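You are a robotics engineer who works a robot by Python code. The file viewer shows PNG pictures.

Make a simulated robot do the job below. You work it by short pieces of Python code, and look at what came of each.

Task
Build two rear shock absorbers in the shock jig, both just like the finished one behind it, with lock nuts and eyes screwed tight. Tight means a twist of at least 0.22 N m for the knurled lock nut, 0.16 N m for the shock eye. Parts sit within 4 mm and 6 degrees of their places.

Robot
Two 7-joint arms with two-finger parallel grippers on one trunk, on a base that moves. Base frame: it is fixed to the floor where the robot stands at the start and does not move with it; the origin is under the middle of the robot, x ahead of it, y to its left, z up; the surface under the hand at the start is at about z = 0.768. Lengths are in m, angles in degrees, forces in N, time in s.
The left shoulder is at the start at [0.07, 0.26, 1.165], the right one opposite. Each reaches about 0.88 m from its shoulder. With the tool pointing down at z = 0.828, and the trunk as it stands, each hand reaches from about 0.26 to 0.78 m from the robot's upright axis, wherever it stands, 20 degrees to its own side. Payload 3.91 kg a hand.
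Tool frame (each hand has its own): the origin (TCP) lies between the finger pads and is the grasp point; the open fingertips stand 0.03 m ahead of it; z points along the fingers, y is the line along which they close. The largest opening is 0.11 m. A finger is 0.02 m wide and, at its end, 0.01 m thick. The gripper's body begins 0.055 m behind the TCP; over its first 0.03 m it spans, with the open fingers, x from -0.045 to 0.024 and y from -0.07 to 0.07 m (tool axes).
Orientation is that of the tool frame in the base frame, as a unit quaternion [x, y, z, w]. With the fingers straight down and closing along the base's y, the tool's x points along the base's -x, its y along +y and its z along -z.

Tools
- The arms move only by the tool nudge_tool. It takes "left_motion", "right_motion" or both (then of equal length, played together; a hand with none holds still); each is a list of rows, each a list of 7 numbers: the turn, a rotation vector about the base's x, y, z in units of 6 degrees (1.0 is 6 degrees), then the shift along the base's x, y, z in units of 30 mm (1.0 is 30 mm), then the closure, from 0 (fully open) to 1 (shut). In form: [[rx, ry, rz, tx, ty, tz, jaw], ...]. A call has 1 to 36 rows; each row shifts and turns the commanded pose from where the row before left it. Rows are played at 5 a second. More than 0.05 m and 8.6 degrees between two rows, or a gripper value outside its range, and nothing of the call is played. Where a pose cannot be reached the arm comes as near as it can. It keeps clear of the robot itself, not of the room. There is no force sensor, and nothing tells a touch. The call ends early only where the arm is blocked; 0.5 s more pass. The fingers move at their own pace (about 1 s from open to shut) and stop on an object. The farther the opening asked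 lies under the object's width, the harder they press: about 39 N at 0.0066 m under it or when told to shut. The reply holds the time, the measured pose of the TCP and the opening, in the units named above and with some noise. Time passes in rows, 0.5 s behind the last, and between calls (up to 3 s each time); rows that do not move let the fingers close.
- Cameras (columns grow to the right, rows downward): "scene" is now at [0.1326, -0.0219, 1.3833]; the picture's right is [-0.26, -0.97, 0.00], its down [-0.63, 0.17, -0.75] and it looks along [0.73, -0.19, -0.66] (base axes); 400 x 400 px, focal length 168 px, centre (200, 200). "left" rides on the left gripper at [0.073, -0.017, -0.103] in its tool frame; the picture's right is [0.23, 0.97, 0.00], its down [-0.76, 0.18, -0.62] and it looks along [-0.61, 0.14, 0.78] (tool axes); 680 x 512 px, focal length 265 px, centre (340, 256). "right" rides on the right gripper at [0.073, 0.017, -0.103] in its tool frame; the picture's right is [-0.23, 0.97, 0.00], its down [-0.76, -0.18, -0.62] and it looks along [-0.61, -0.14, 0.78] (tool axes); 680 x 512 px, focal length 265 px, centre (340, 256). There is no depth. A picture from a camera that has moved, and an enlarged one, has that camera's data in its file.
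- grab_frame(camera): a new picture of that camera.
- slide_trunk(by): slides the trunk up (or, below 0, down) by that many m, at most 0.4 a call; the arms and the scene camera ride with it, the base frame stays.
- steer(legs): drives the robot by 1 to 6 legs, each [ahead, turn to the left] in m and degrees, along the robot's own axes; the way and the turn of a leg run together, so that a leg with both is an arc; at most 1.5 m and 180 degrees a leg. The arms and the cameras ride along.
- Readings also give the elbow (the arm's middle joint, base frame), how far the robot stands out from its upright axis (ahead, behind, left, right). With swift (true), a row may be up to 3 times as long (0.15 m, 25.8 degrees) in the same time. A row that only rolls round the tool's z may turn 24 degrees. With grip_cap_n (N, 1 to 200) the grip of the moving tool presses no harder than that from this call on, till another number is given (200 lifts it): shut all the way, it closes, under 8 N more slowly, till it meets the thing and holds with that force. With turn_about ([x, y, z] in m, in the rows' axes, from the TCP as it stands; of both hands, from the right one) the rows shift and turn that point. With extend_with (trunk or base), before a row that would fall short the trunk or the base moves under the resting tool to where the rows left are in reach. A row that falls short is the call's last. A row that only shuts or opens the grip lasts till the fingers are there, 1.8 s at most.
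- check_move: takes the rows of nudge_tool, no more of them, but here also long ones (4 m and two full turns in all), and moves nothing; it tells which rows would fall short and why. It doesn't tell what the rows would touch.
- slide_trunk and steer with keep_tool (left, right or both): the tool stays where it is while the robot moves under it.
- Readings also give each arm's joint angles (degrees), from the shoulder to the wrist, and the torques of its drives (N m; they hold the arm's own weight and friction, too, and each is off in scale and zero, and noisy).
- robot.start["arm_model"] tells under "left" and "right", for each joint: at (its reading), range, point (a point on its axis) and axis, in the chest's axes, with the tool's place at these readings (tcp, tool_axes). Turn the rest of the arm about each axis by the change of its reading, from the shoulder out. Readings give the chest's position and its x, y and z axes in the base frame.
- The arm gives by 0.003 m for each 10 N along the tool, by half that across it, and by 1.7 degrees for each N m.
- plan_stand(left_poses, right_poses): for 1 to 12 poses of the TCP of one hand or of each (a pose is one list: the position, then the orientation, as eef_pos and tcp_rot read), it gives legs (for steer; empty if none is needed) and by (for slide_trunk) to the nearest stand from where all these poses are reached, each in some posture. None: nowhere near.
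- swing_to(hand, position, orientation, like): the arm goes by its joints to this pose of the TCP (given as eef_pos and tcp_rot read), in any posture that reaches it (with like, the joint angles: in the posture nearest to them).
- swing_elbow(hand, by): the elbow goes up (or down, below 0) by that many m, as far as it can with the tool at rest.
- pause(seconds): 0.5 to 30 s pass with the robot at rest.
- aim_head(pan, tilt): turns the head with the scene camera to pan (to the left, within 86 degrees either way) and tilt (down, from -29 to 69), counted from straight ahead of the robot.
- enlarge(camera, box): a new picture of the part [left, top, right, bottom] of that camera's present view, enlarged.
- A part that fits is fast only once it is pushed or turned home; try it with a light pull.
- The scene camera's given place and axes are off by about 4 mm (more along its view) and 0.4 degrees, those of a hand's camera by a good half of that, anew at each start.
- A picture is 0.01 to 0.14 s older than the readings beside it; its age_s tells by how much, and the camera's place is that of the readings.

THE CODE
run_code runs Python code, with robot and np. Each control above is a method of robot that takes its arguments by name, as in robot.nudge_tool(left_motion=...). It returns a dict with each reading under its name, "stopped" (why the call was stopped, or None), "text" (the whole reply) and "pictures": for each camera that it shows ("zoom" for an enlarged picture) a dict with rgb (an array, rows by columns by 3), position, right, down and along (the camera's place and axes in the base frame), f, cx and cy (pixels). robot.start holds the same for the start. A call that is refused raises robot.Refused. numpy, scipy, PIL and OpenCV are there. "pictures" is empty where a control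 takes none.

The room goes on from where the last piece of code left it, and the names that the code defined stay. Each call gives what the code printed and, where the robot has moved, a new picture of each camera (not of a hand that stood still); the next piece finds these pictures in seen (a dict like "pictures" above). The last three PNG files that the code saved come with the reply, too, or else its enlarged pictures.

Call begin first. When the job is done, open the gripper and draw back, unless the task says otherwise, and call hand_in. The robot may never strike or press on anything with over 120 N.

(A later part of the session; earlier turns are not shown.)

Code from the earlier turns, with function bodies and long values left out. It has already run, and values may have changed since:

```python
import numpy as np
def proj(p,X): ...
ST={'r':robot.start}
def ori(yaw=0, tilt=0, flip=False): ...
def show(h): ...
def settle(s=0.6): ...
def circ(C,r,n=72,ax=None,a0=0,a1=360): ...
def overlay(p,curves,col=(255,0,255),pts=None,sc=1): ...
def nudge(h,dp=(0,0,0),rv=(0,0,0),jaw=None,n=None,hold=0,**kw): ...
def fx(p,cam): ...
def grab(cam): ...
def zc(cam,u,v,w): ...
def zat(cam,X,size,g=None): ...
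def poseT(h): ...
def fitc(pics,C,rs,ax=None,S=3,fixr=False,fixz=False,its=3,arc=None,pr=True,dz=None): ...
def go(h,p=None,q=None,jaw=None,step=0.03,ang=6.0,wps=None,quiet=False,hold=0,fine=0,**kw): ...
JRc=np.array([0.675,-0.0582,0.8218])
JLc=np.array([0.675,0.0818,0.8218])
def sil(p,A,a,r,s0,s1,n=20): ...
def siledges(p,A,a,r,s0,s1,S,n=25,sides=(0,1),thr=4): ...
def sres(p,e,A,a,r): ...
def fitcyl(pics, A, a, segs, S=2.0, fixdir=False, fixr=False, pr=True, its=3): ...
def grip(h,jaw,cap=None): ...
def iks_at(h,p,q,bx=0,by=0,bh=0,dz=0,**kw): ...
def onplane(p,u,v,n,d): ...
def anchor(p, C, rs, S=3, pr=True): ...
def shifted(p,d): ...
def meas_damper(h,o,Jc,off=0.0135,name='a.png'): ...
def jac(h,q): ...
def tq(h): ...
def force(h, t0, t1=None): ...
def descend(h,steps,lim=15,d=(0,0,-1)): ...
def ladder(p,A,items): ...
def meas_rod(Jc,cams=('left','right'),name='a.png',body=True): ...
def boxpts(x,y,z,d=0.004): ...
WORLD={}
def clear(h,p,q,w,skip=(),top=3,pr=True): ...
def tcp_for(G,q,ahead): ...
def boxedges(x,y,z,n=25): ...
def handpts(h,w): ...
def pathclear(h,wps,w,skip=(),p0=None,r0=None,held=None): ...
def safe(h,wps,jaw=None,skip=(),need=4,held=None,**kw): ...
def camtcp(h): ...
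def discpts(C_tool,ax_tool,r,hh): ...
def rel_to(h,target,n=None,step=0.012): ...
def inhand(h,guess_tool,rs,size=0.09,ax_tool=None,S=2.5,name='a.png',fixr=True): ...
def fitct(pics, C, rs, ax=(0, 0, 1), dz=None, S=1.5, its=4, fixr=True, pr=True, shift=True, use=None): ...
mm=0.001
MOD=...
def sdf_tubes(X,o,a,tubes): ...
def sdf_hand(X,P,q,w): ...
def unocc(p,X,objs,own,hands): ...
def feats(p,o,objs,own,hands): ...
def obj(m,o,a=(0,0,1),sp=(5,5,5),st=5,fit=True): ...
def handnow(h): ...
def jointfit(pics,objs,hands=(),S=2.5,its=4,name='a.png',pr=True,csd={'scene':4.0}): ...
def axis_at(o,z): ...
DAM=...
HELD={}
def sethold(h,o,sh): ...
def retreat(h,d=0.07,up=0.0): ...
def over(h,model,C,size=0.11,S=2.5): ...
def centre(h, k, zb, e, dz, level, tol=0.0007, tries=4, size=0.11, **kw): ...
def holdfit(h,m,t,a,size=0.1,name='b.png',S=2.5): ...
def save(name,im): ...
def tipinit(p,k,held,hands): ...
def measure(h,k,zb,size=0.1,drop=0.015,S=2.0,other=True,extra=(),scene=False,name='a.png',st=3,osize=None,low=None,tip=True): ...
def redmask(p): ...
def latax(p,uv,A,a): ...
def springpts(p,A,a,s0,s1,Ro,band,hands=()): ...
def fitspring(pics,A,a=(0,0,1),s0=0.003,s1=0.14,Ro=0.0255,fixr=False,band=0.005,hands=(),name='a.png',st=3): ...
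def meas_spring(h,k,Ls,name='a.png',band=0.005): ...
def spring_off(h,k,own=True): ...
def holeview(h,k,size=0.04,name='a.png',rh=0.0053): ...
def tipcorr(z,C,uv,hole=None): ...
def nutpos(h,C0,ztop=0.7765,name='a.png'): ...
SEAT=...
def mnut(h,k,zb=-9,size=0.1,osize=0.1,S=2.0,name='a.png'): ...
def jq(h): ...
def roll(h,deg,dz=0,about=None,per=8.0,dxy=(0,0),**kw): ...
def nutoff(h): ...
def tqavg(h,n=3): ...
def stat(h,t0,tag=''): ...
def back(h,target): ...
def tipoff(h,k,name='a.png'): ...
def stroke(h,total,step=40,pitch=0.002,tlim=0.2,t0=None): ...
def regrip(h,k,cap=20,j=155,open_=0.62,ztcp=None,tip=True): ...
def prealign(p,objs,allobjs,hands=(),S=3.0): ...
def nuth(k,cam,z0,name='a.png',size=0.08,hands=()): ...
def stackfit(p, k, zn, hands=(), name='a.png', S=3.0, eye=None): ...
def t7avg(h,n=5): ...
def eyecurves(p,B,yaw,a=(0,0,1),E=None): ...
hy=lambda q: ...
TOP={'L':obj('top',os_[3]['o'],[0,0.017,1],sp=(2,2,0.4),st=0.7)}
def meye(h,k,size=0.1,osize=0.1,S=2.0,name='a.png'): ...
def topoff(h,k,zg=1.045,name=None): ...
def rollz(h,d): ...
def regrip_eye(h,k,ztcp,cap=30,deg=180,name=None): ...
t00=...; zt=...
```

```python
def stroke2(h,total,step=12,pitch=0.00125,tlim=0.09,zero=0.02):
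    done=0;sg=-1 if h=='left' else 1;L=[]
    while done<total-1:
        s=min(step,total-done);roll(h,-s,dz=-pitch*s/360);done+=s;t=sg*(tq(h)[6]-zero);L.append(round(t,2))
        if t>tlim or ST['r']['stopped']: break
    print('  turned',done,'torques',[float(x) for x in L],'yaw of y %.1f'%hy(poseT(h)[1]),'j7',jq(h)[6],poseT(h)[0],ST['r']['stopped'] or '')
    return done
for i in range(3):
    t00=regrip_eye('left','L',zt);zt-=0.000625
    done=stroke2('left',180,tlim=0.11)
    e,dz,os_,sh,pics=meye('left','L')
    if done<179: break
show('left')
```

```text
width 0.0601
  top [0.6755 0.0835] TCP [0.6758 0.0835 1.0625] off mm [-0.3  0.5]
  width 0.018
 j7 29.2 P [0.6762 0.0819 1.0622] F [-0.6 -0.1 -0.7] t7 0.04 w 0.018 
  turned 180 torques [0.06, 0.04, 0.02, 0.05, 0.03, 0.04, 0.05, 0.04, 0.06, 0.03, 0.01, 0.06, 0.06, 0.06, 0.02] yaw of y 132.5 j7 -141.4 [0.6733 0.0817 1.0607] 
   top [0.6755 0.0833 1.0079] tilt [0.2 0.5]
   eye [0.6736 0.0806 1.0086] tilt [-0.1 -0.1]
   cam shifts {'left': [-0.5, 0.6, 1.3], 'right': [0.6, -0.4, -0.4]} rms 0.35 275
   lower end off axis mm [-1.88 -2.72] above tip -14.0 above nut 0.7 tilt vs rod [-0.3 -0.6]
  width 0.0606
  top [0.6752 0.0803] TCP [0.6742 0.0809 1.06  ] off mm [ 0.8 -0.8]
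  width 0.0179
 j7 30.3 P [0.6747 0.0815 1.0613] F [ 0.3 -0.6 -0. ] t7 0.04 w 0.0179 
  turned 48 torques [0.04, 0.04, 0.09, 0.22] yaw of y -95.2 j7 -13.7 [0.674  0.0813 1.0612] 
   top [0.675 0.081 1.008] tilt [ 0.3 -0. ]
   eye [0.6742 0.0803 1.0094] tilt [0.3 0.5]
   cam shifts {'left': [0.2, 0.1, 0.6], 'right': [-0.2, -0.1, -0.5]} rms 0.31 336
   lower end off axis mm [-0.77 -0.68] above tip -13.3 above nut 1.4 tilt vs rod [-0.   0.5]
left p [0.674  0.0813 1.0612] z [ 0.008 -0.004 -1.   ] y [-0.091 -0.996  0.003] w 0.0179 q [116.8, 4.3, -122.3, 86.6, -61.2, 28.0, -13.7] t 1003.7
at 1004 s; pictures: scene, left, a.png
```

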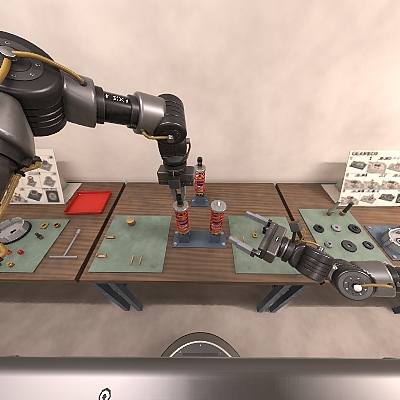

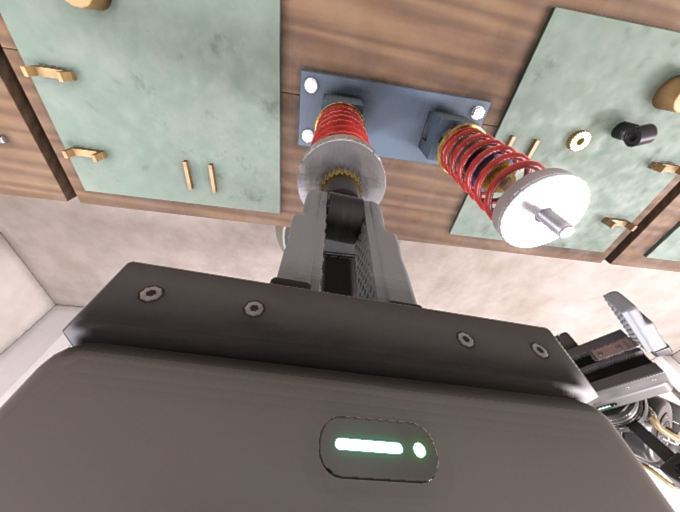

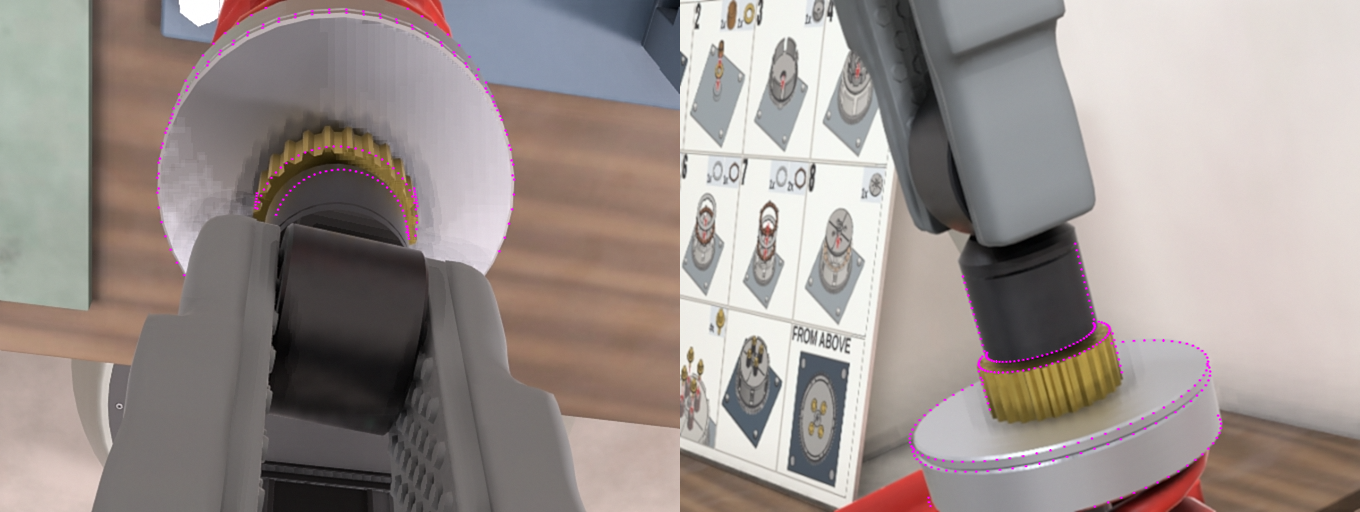

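```python
print(t7avg('left',3))
for i in range(8):
    roll('left',-3);a0=tq('left')[6];print('yaw %.1f t7 %.2f w %.4f'%(hy(poseT('left')[1])%180,a0-0.02,ST['r']['left_grip_width']),poseT('left')[0])
    if a0-0.02<-0.31: break
print(t7avg('left',3))
g=grab('right');print(proj(g,[0.9266,0.0107,1.03]))
r1=zat('right',[0.9266,0.0107,1.025],0.1);r2=zat('right',axis_at(TOP['L'],1.02),0.08);r3=zat('scene',[0.9266,0.0107,1.02],0.1)
save('a.png',np.hstack([r1['rgb'],r2['rgb']]));save('b.png',r3['rgb'])
```

```text
(np.float64(-0.17666666666666667), np.float64(0.004714045207910308))
yaw 82.2 t7 -0.29 w 0.0179 [0.6748 0.0811 1.0617]
yaw 79.0 t7 -0.30 w 0.0179 [0.675  0.0817 1.0614]
yaw 76.3 t7 -0.32 w 0.0179 [0.675  0.0824 1.0613]
(np.float64(-0.2833333333333334), np.float64(0.012472191289246459))
[496.6113  52.8476]
at 1008 s; pictures: scene, left, a.png, b.png
```

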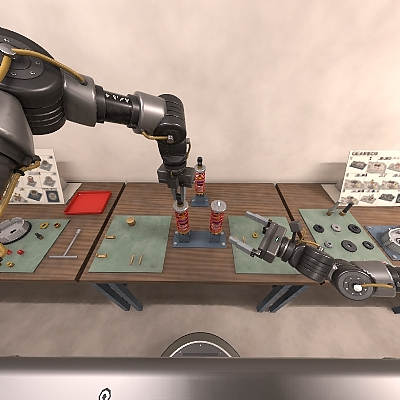

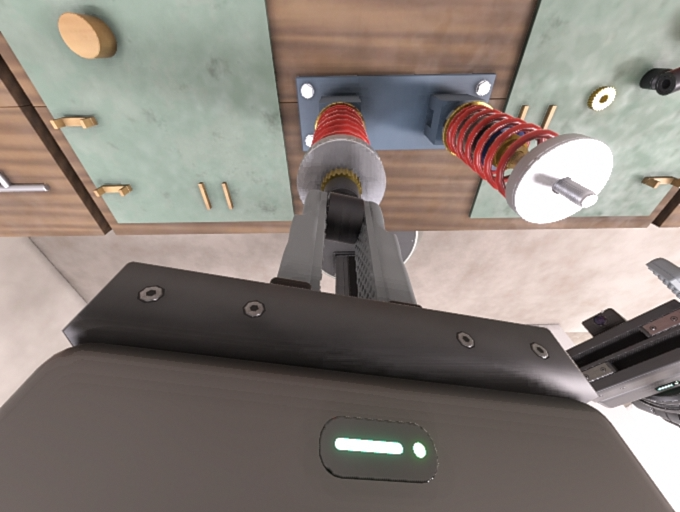

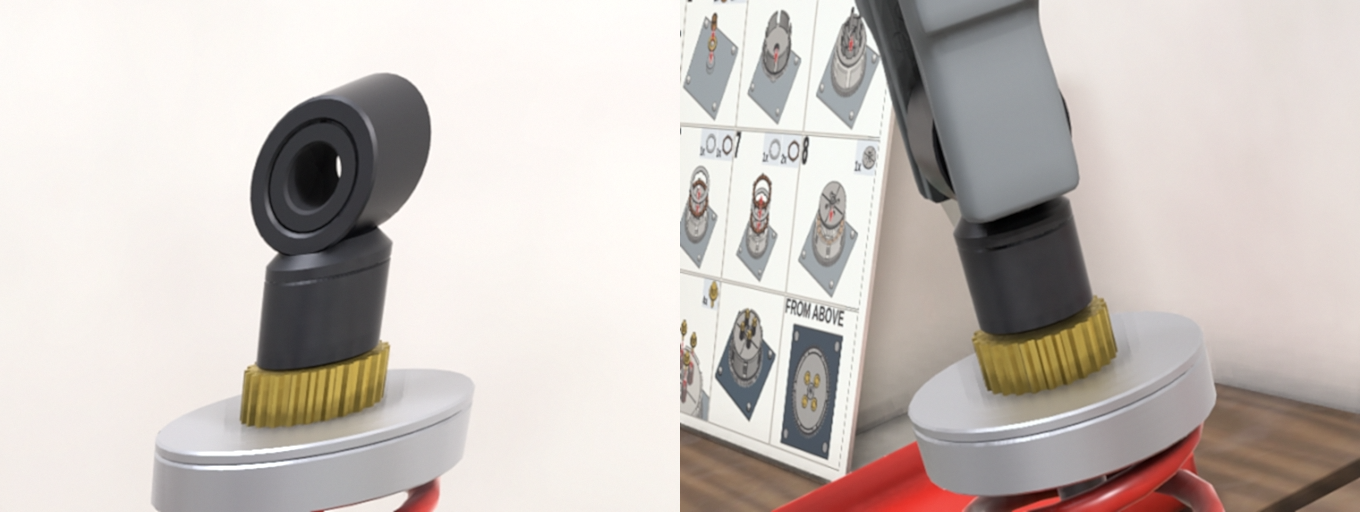

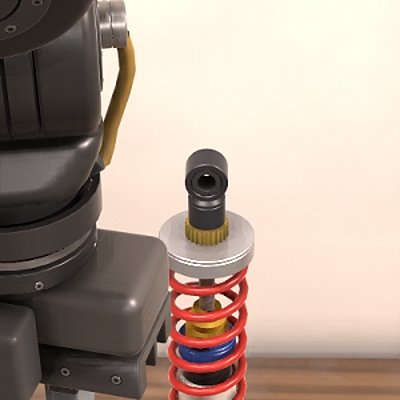

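```python
roll('left',2);grip('left',0.45);settle(0.5)
nudge('left',[0,0,0.04],n=3);settle(1.5)
d=topoff('left','L')
p1=zat('left',axis_at(TOP['L'],1.035),0.08)
Bx=axis_at(TOP['L'],1.008)
save('a.png',np.hstack([overlay(p1,eyecurves(p1,Bx,77,a=TOP['L']['a'])[:4]),overlay(r1,eyecurves(r1,[0.9266,0.0107,1.0085],0))]))
r2=zat('right',axis_at(TOP['L'],1.02),0.08)
save('b.png',r2['rgb'])
WORLD['damL'].append((.675,.082,.015,1.055))
```

```text
width 0.061
  top [0.6758 0.0826] TCP [0.6746 0.081  1.0991] off mm [0.7 2. ]
at 1013 s; pictures: scene, left, a.png, b.png
```

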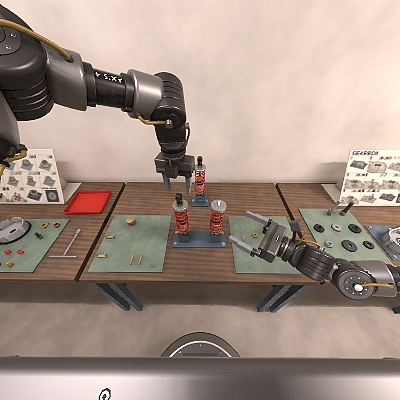

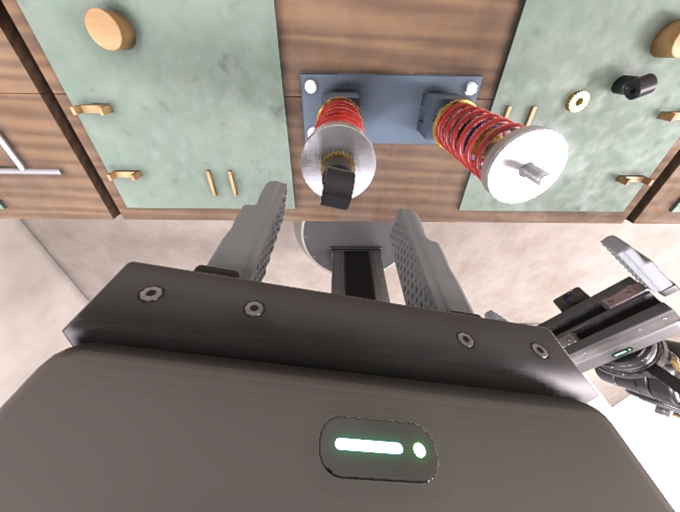

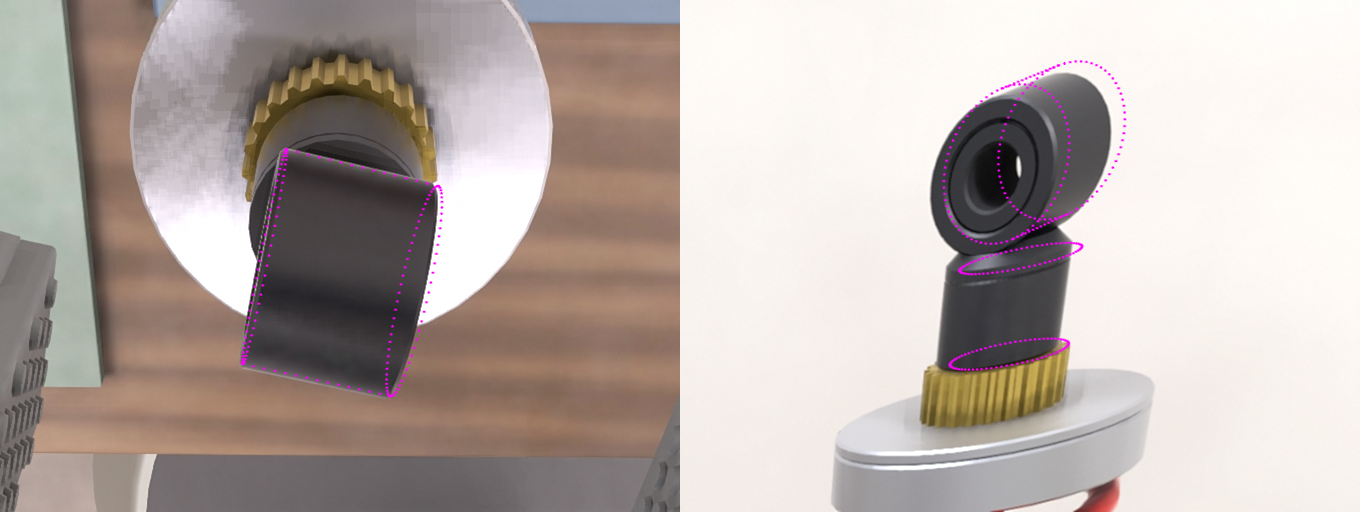

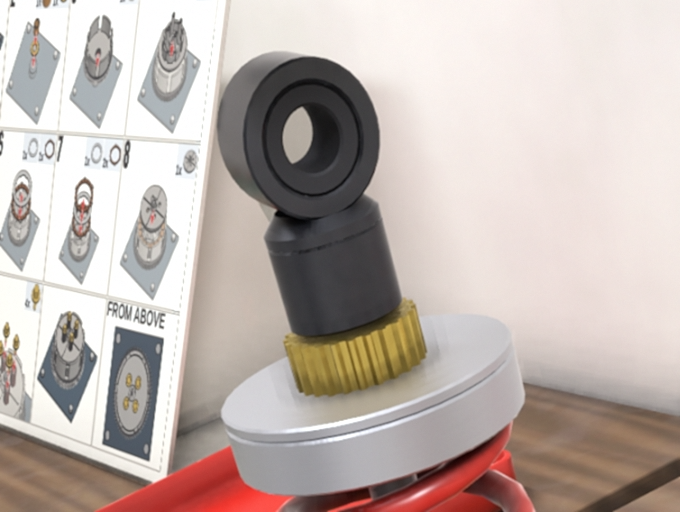

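```python
show('right')
q=ori(0,0,True)
wps=[([0.53,-0.20,1.03],ori(50,80,True)),([0.58,-0.26,1.02],ori(25,40,True)),([0.6916,-0.2541,0.95],q),([0.6916,-0.2541,0.83],q)]
safe('right',wps,jaw=0.55);settle()
C,t,P,q_=nutpos('right',[0.6916,-0.2541,0.7765])
```

```text
right p [ 0.5517 -0.1411  1.02  ] z [ 0.574  0.818 -0.037] y [ 0.818 -0.575 -0.002] w 0.11 q [60.3, 59.9, -111.7, 132.6, 34.3, -8.6, -132.2] t 1012.8
  clear [(26.5, 'fing', 'nutR'), (29.6, 'fing', 'sticks'), (45.8, 'fing', 'eyeR')]
  err mm [-0.3  0.4  0.9] deg [-0.04  0.12 -0.06]
right p [ 0.6913 -0.2537  0.8309] z [-0.002 -0.001 -1.   ] y [-0.001 -1.     0.001] w 0.0499 q [89.6, 23.6, -124.3, 78.2, -56.2, 6.3, -33.0] t 1017.8
  nut [ 0.6923 -0.2557  0.7765] d 10.31 in tool mm [ 1.13  1.9  53.84] TCP [ 0.6912 -0.2538  0.8303]
at 1018 s; pictures: scene, right, a.png
```

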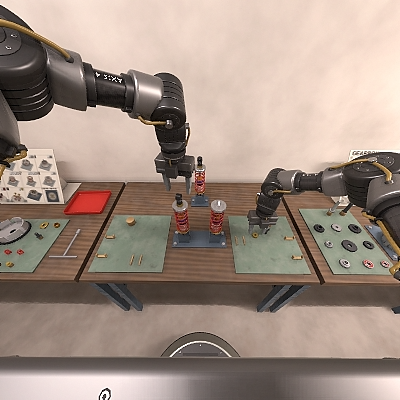

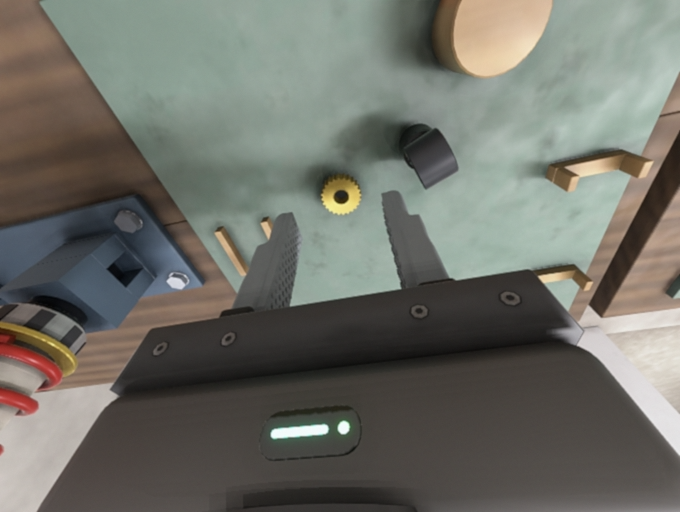

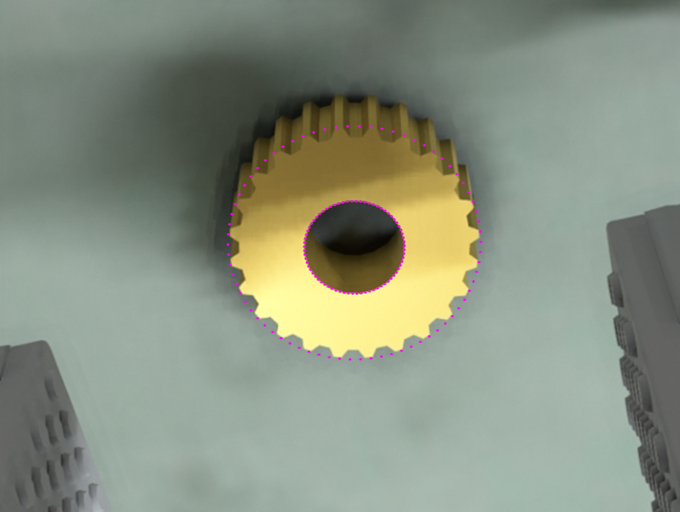

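```python
p0,_=poseT('left')
safe('left',[(p0+[0,0,0.02],None),([0.60,0.19,1.12],ori(-30,25,True)),([0.55,0.18,1.05],ori(-55,70,True)),([0.55,0.164,1.0],ori(-55,92,True))],jaw=0.0)
grip('right',0.64,cap=20)
nudge('right',[0.0011,-0.0019,-0.024],n=4);settle()
C,t,P,q_=nutpos('right',C);show('right')
```

```text
clear [(43.1, 'fing', 'damL'), (168.5, 'body', 'mat'), (172.0, 'body', 'damL')]
  err mm [2.2 2.6 0.5] deg [ 0.18  0.19 -0.43]
left p [0.5522 0.1666 1.0005] z [ 0.567 -0.823  0.03 ] y [-0.823 -0.567  0.001] w 0.1098 q [59.1, 59.9, -115.8, 126.7, 39.9, 1.6, -131.8] t 1022.9
  width 0.0398
  nut [ 0.692  -0.2544  0.7765] d 10.29 in tool mm [ 1.51 -0.43 28.55] TCP [ 0.6905 -0.2548  0.8051]
right p [ 0.691  -0.2556  0.8051] z [-0.001 -0.002 -1.   ] y [ 0.    -1.     0.002] w 0.0398 q [86.7, 22.9, -124.9, 75.1, -54.2, 5.7, -34.6] t 1025.9
at 1026 s; pictures: scene, right, left, a.png
```

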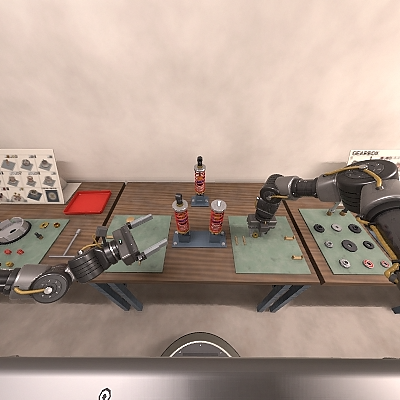

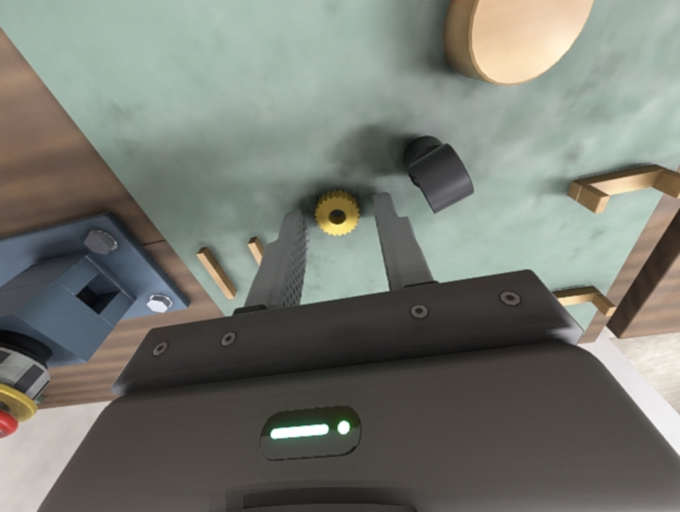

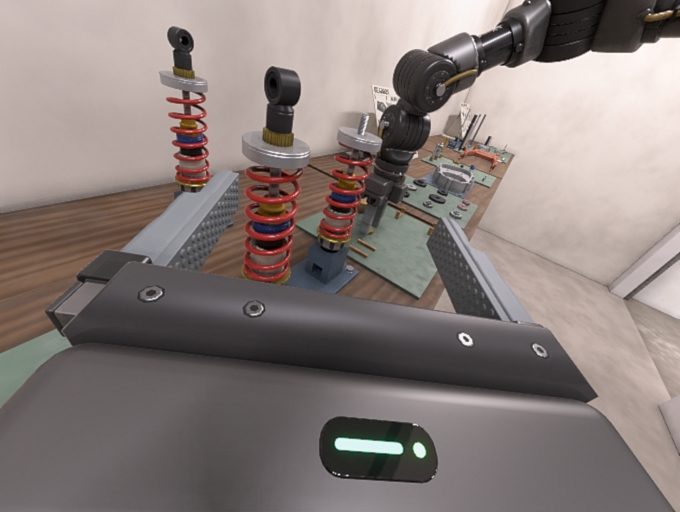

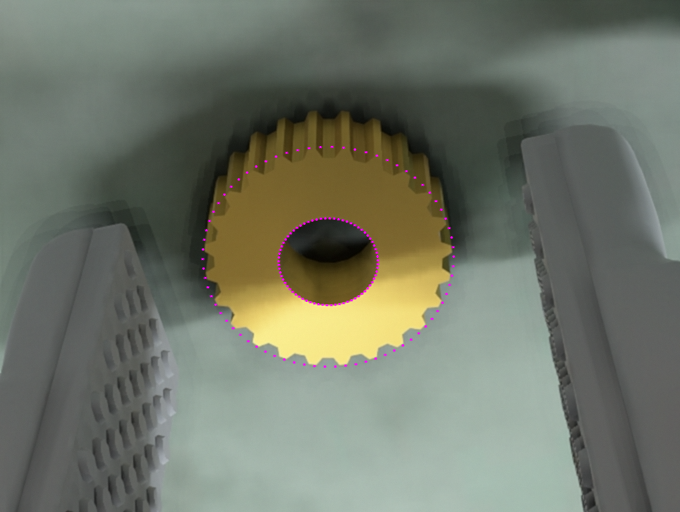

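```python
nudge('right',[0.0015,0.0004,-0.006],n=2);settle()
C,t,P,q_=nutpos('right',C,name=None);show('right')
grip('right',1.0,cap=20); settle()
C,t,P,q_=nutpos('right',C,name=None)
nudge('right',[0,0,0.03],n=3); settle()
show('right')
MOD['nutH']={'tubes':[(5.2,12.5,-9,0)],'circ':[(5.2,0),(5.2,-9)],'sil':[]}
holdfit('right','nutH',t,[0,0,-1],size=0.07)
l1=zat('left',[0.6755,0.0825,1.015],0.06);l2=zat('left',[0.9266,0.0107,1.015],0.1)
save('a.png',np.hstack([l1['rgb'],l2['rgb']]))
```

```text
nut [ 0.6926 -0.2547  0.7765] d 10.3 in tool mm [-0.63  0.7  22.55] TCP [ 0.6933 -0.254   0.799 ]
right p [ 0.6934 -0.2545  0.7988] z [-0.003 -0.003 -1.   ] y [-0.    -1.     0.003] w 0.0398 q [85.9, 22.3, -125.0, 73.6, -53.8, 5.9, -35.1] t 1027.2
  width 0.0247
  nut [ 0.6931 -0.2548  0.7765] d 10.29 in tool mm [ 0.03  0.66 22.35] TCP [ 0.6931 -0.254   0.7988]
right p [ 0.6917 -0.2545  0.8295] z [-0.001 -0.003 -1.   ] y [-0.    -1.     0.003] w 0.0247 q [89.0, 23.5, -124.8, 77.3, -55.5, 6.4, -33.5] t 1030.9
   nutH [ 0.6905 -0.2549  0.8062] tilt [0.5 0. ]
   cam shifts {'right': [0.0, -0.0, 0.1]} rms 0.13 58
   in hand mm [-0.3   0.57 22.99]
at 1031 s; pictures: scene, right, b.png, a.png
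```

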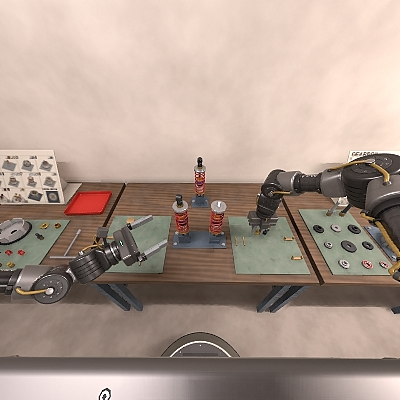

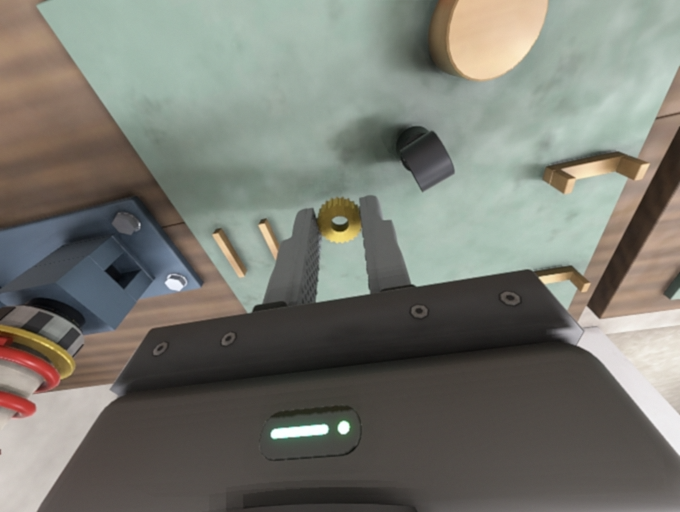

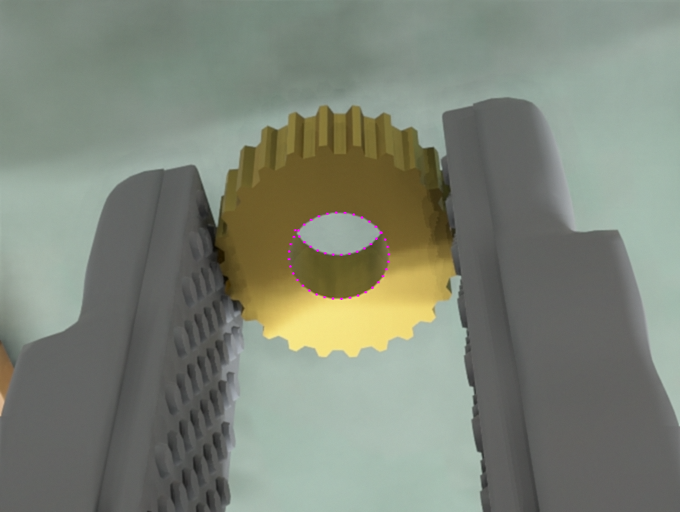

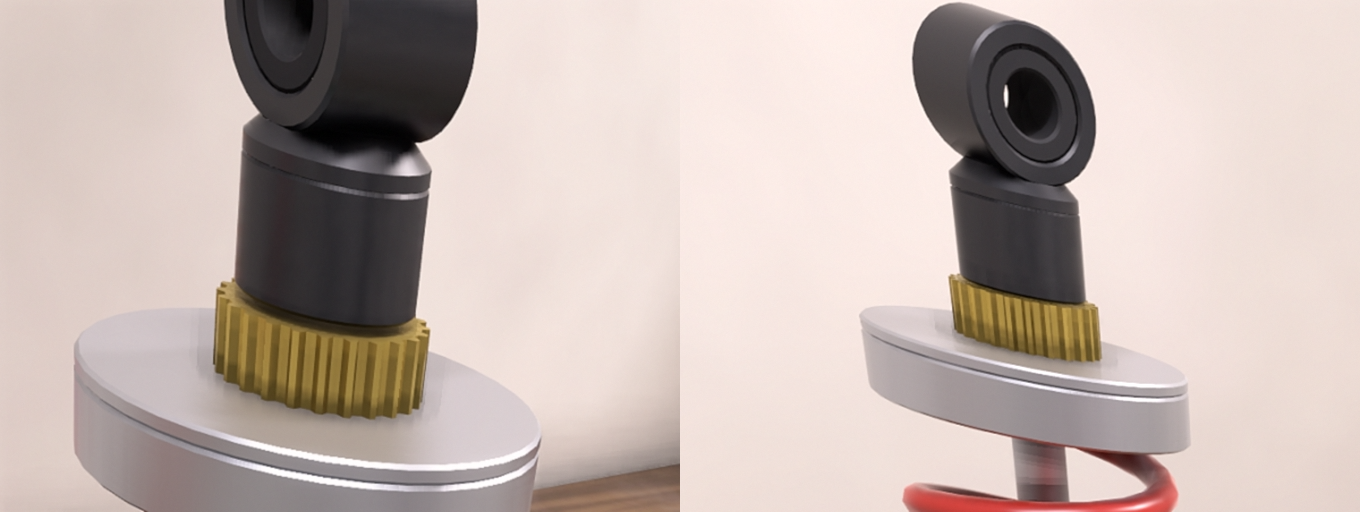

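```python
del WORLD['nutR']
q=ori(0,0,True)
safe('right',[([0.6917,-0.2545,1.0],q),([0.68,-0.18,1.09],q),([0.675,-0.0615,1.09],q),([0.675,-0.0615,1.066],q)],skip=('damR',)); settle()
back('right',-155);settle();show('right')
e,dz,os_,sh,pics=mnut('right','R')
```

```text
clear [(45.8, 'fing', 'eyeR'), (49.3, 'fing', 'sticks'), (55.6, 'wrist', 'damR')]
  err mm [ 0.7  1.  -0.3] deg [ 0.29 -0.09 -0.06]
right p [ 0.6757 -0.0605  1.0657] z [ 0.001  0.005 -1.   ] y [-0.001 -1.    -0.005] w 0.0247 q [114.1, 3.9, -117.2, 83.5, -67.0, 26.7, -10.2] t 1034.4
right p [ 0.676  -0.062   1.0657] z [ 0.004  0.004 -1.   ] y [0.578 0.816 0.006] w 0.0247 q [121.7, 0.0, -132.4, 87.3, -48.5, 33.3, -146.5] t 1038.0
   dams [ 0.6747 -0.0593  0.9207] tilt [ 0.  -0.9]
   nutH [ 0.6779 -0.0618  1.0414] tilt [-0.7  0.6]
   seat [ 0.6755 -0.0621  0.9993] tilt [-0.3 -0.8]
   cam shifts {'left': [-0.8, 0.4, -0.7], 'right': [0.6, -0.3, 1.1]} rms 0.32 332
   lower end off axis mm [ 3.33 -0.77] above tip 10.2 above seat 33.1 tilt vs rod [-0.8  1.6] off seat [2.54 0.24]
at 1038 s; pictures: scene, right, a.png
```

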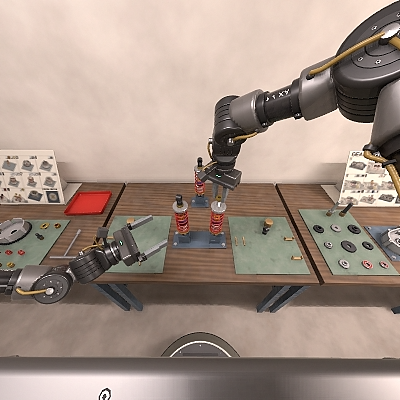

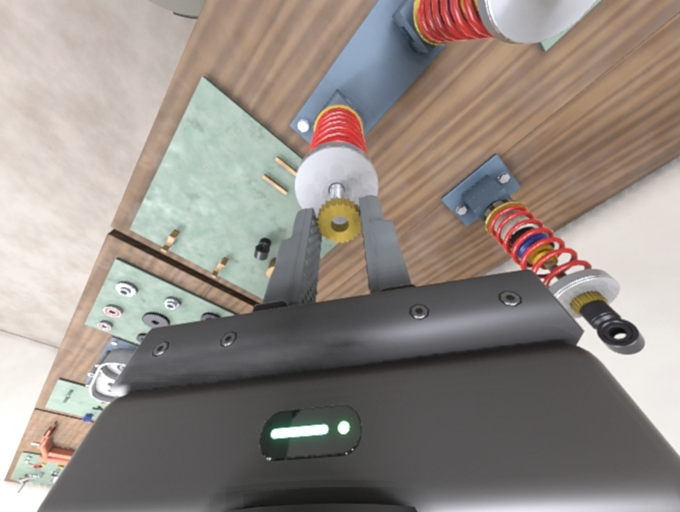

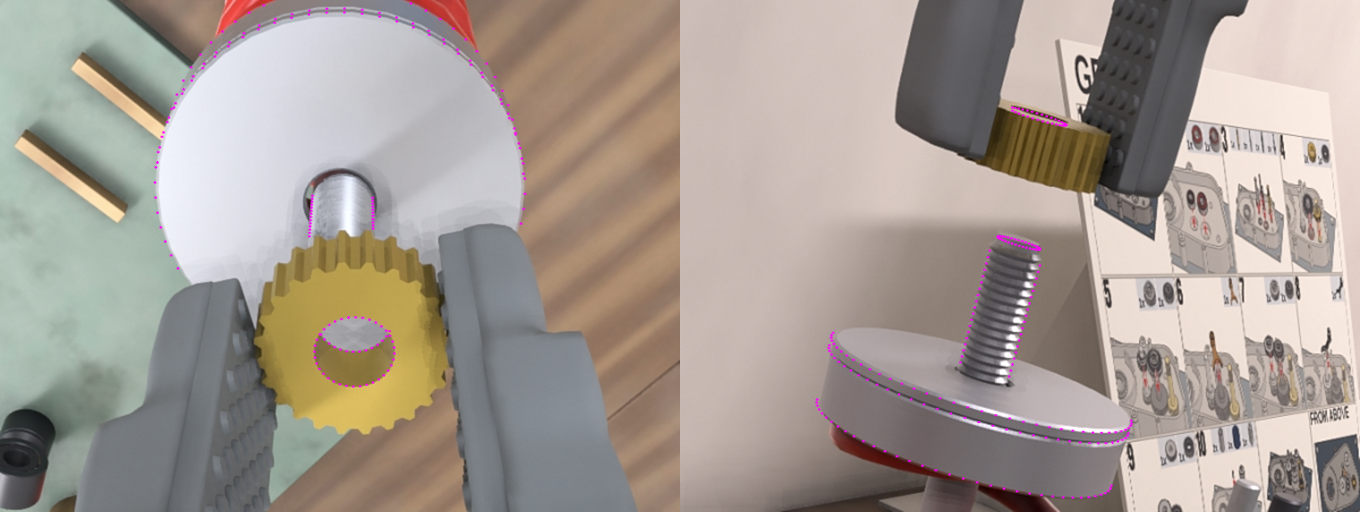

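```python
nudge('right',[-0.0028,0.0005,-0.007],rv=(0.2,0.3,8),n=3);settle();show('right')
e,dz,os_,sh,pics=mnut('right','R')
```

```text
right p [ 0.6732 -0.061   1.0584] z [-0.007  0.005 -1.   ] y [0.463 0.886 0.001] w 0.0247 q [121.6, -0.5, -133.7, 87.8, -46.6, 33.5, -153.2] t 1039.4
   dams [ 0.6745 -0.0588  0.9206] tilt [-0.2 -0.7]
   nutH [ 0.675  -0.0617  1.0344] tilt [ 0.1 -0.1]
   seat [ 0.6756 -0.0626  0.9992] tilt [-0.2 -0.9]
   cam shifts {'left': [-0.9, 0.3, -0.6], 'right': [0.6, -0.1, 1.4]} rms 0.3 313
   lower end off axis mm [ 0.75 -1.51] above tip 3.3 above seat 26.2 tilt vs rod [0.3 0.6] off seat [-0.56  0.97]
at 1039 s; pictures: scene, right, a.png
```

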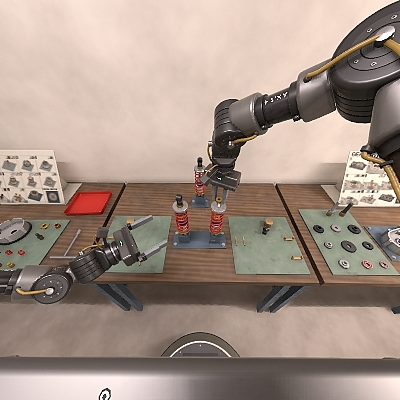

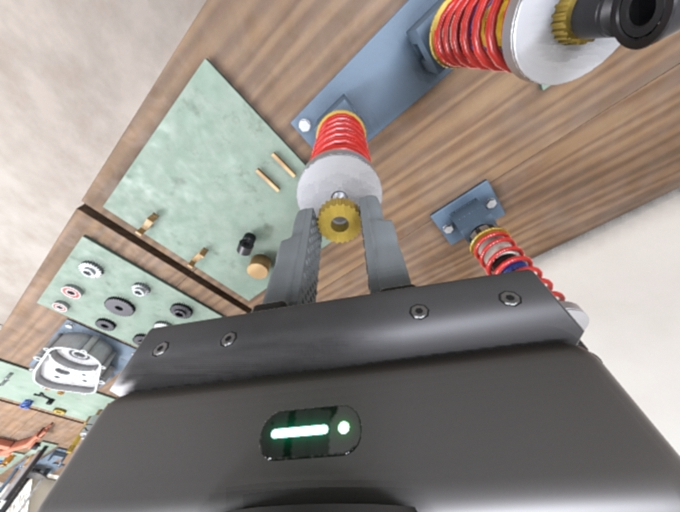

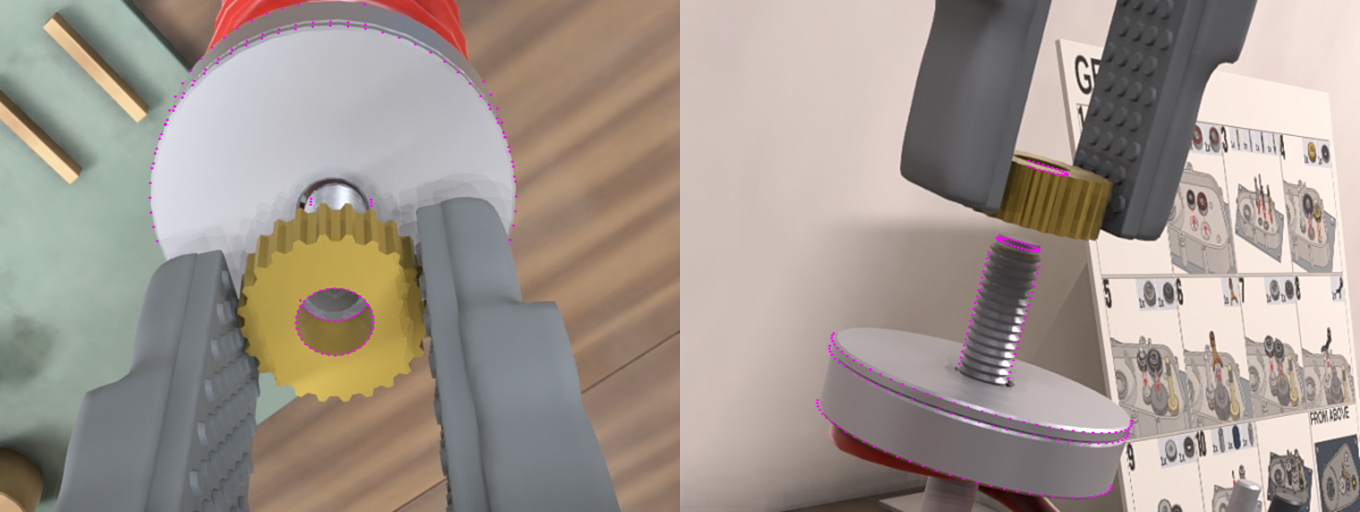

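```python
nudge('right',[0.0013,-0.0007,0.003],n=2);nudge('right',[0,0,-0.0055],n=2);settle();show('right')
DAM['R']['o'][:2]=[0.6752,-0.0608];DAM['R']['a']=np.array([0,-0.018,1.])
e,dz,os_,sh,pics=mnut('right','R',S=1.2)
z1=zat('right',axis_at(DAM['R'],1.028),0.04)
P,q=camtcp('right');Cn=P+q.apply(HELD['right']['t']);an=q.apply(HELD['right']['a'])
save('b.png',np.hstack([overlay(z1,[circ(Cn,0.0052,ax=an),circ(Cn-an*0.009,0.0052,ax=an),circ(Cn-an*(0.009+max(dz,0)),0.0039,ax=an)]),z1['rgb']]))
```

```text
right p [ 0.6733 -0.0624  1.0555] z [-0.008  0.006 -1.   ] y [0.454 0.891 0.001] w 0.0249 q [121.4, -0.5, -134.0, 87.6, -46.5, 33.4, -153.9] t 1041.4
   dams [ 0.6754 -0.061   0.9212] tilt [ 0.1 -1. ]
   nutH [ 0.6744 -0.0624  1.0319] tilt [ 0.3 -0.2]
   seat [ 0.6746 -0.0623  0.9992] tilt [ 0.1 -0.7]
   cam shifts {'left': [-1.0, 0.1, -0.9], 'right': [1.0, -0.1, 0.2]} rms 0.32 283
   lower end off axis mm [-1.12  0.46] above tip 0.2 above seat 23.8 tilt vs rod [0.2 0.9] off seat [-0.18 -0.06]
at 1041 s; pictures: scene, a.png, b.png
```

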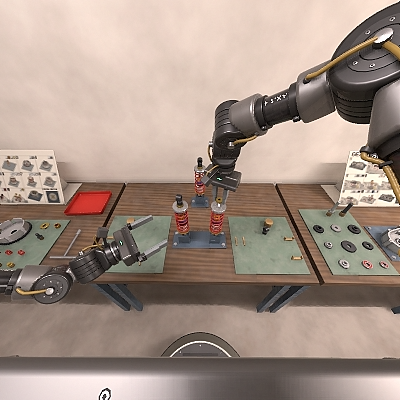

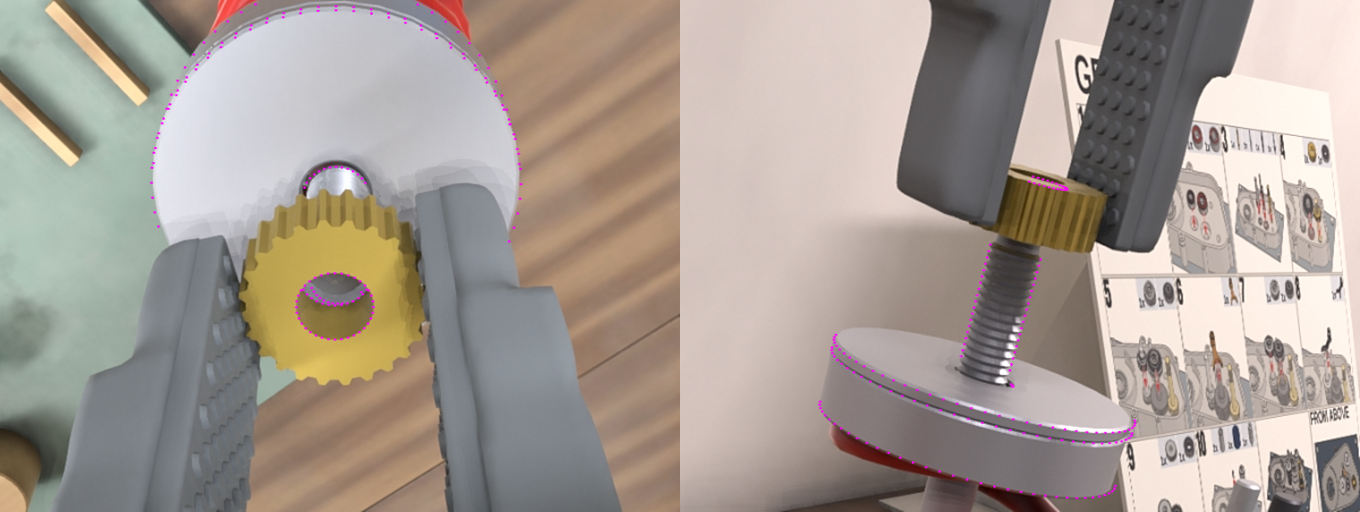

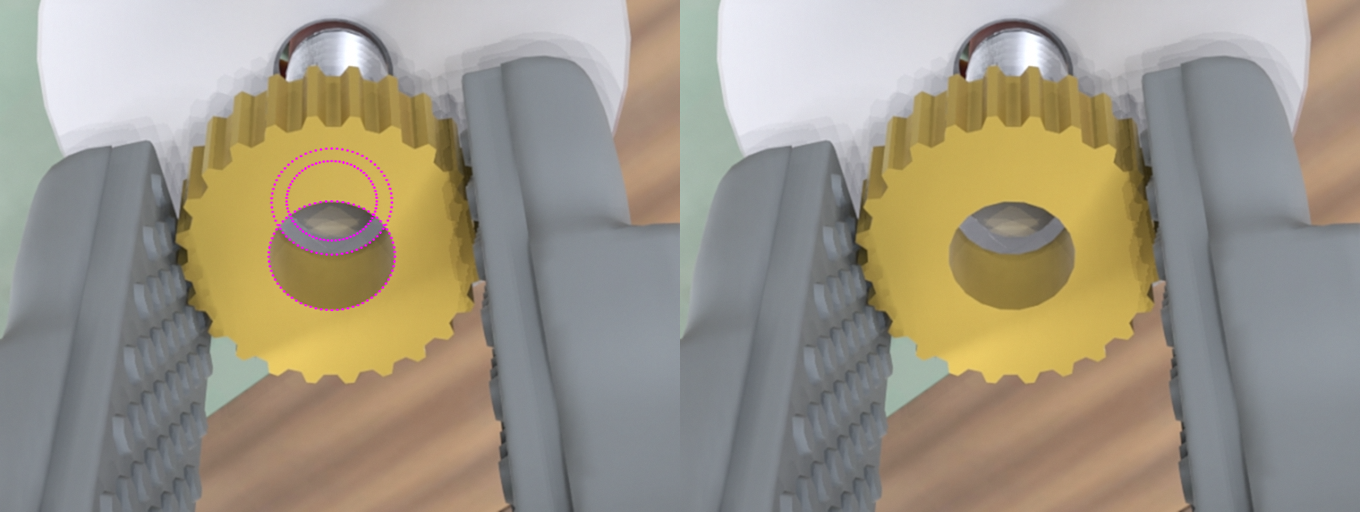

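```python
t00=tq('right')
descend('right',[0.0015]*5,lim=3.5)
e,dz,os_,sh,pics=mnut('right','R',S=1.2);show('right')
```

```text
cmd 1.5 moved [ 0.7 -0.5 -0.1] z 1.0554 F [0. 0. 0.] w 0.0249
 cmd 3.0 moved [ 0.6 -0.1 -2.5] z 1.0530 F [1.4 0.9 0.7] w 0.0249
 cmd 4.5 moved [ 0.   0.8 -3.2] z 1.0523 F [1.6 0.7 0.3] w 0.0249
 cmd 6.0 moved [-0.3  0.2 -4.8] z 1.0507 F [-0.3 -1.   0.4] w 0.0249
 cmd 7.5 moved [ 0.9  1.2 -6.5] z 1.0490 F [-1.   0.4  0.8] w 0.0249
   dams [ 0.6757 -0.0616  0.9213] tilt [ 0.1 -1.2]
   nutH [ 0.6745 -0.0607  1.0259] tilt [ 0.3 -0.1]
   seat [ 0.6742 -0.0614  0.9988] tilt [ 0.1 -0.5]
   cam shifts {'left': [0.1, 0.1, -0.4], 'right': [-0.2, -0.1, 1.1]} rms 0.31 226
   lower end off axis mm [-1.48  2.96] above tip -5.9 above seat 18.1 tilt vs rod [0.2 1.1] off seat [0.18 0.66]
right p [ 0.6742 -0.0612  1.049 ] z [-0.007  0.004 -1.   ] y [0.454 0.891 0.001] w 0.0249 q [120.6, -0.7, -134.1, 87.5, -46.2, 32.7, -153.8] t 1044.1
at 1044 s; pictures: scene, right, a.png
```

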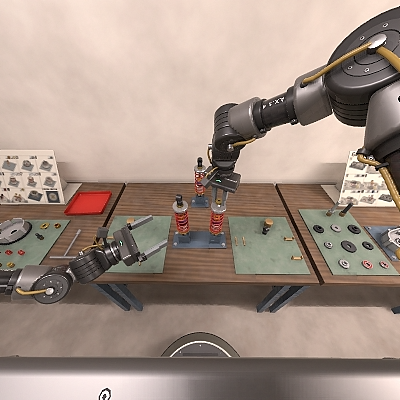

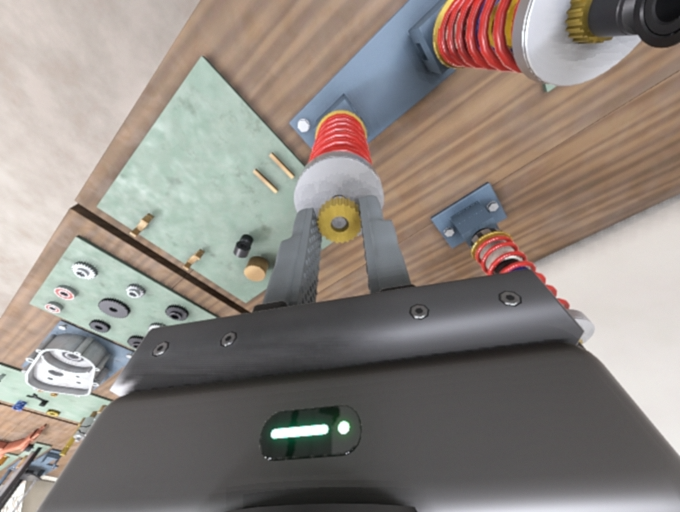

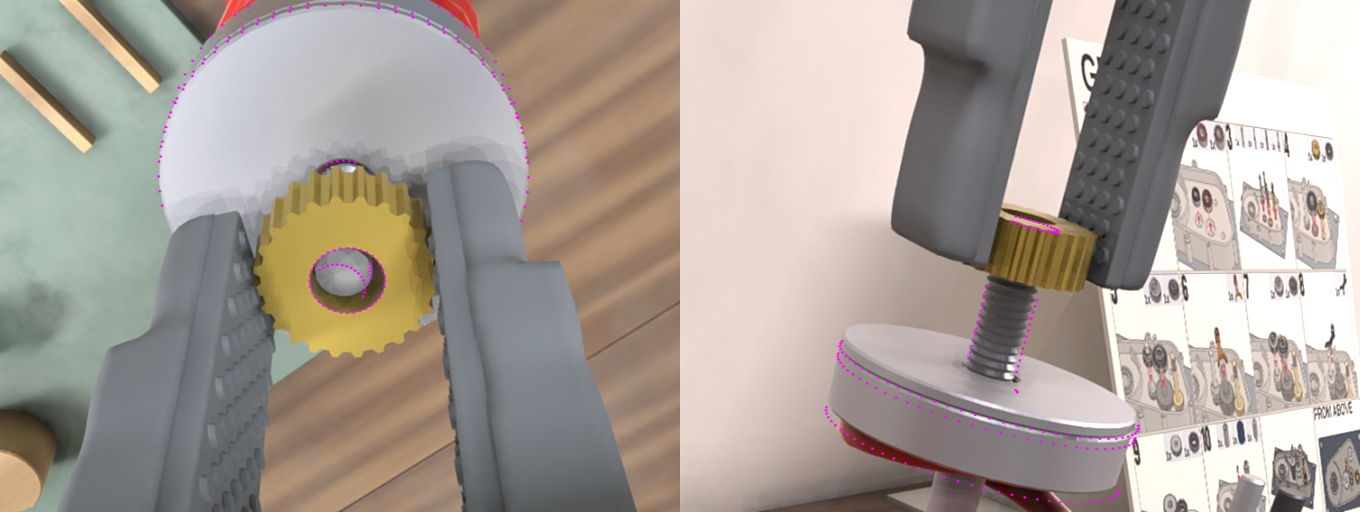

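```python
nudge('right',[0.0008,0.003,-0.004],rv=(-0.2,-0.3,0),n=3);settle(0.5)
t00=tq('right');show('right')
descend('right',[0.0015]*9,lim=3.5)
DAM['R']['o'][:2]=[0.675,-0.0582];DAM['R']['a']=np.array([0,0,1.]);SEAT['R']['o'][:2]=[0.675,-0.0585]
p=zat('left',axis_at(DAM['R'],1.007),0.08)
stackfit(p,'R',1.013,[handnow('right')]);show('right')
```

```text
right p [ 0.6744 -0.0589  1.0441] z [ 0.002  0.006 -1.   ] y [0.454 0.891 0.006] w 0.0249 q [120.2, -0.9, -134.0, 87.6, -46.1, 31.8, -153.4] t 1045.4
 cmd 1.5 moved [ 0.6 -0.8 -1.1] z 1.0430 F [0. 0. 0.] w 0.0249
 cmd 3.0 moved [-0.4 -0.1 -2.3] z 1.0418 F [-0.2  0.5  0.2] w 0.0249
 cmd 4.5 moved [ 0.7 -1.2 -3.6] z 1.0405 F [-1.7  0.1  0.2] w 0.0249
 cmd 6.0 moved [-0.3 -1.3 -4.9] z 1.0392 F [-3.1  0.2  0.7] w 0.0249
 cmd 7.5 moved [ 0.1  0.3 -7.8] z 1.0363 F [-1.   1.   3.5] w 0.0249
  tip over nut 9.68, nut over seat 4.67 [[1.3, -10.2], [1.8, -10.2], [4.3, -11.7]]
right p [ 0.6745 -0.0586  1.0363] z [ 0.001  0.005 -1.   ] y [0.453 0.891 0.005] w 0.0249 q [119.3, -1.0, -134.3, 87.6, -45.8, 30.9, -153.3] t 1048.2
at 1048 s; pictures: scene, right, a.png
```

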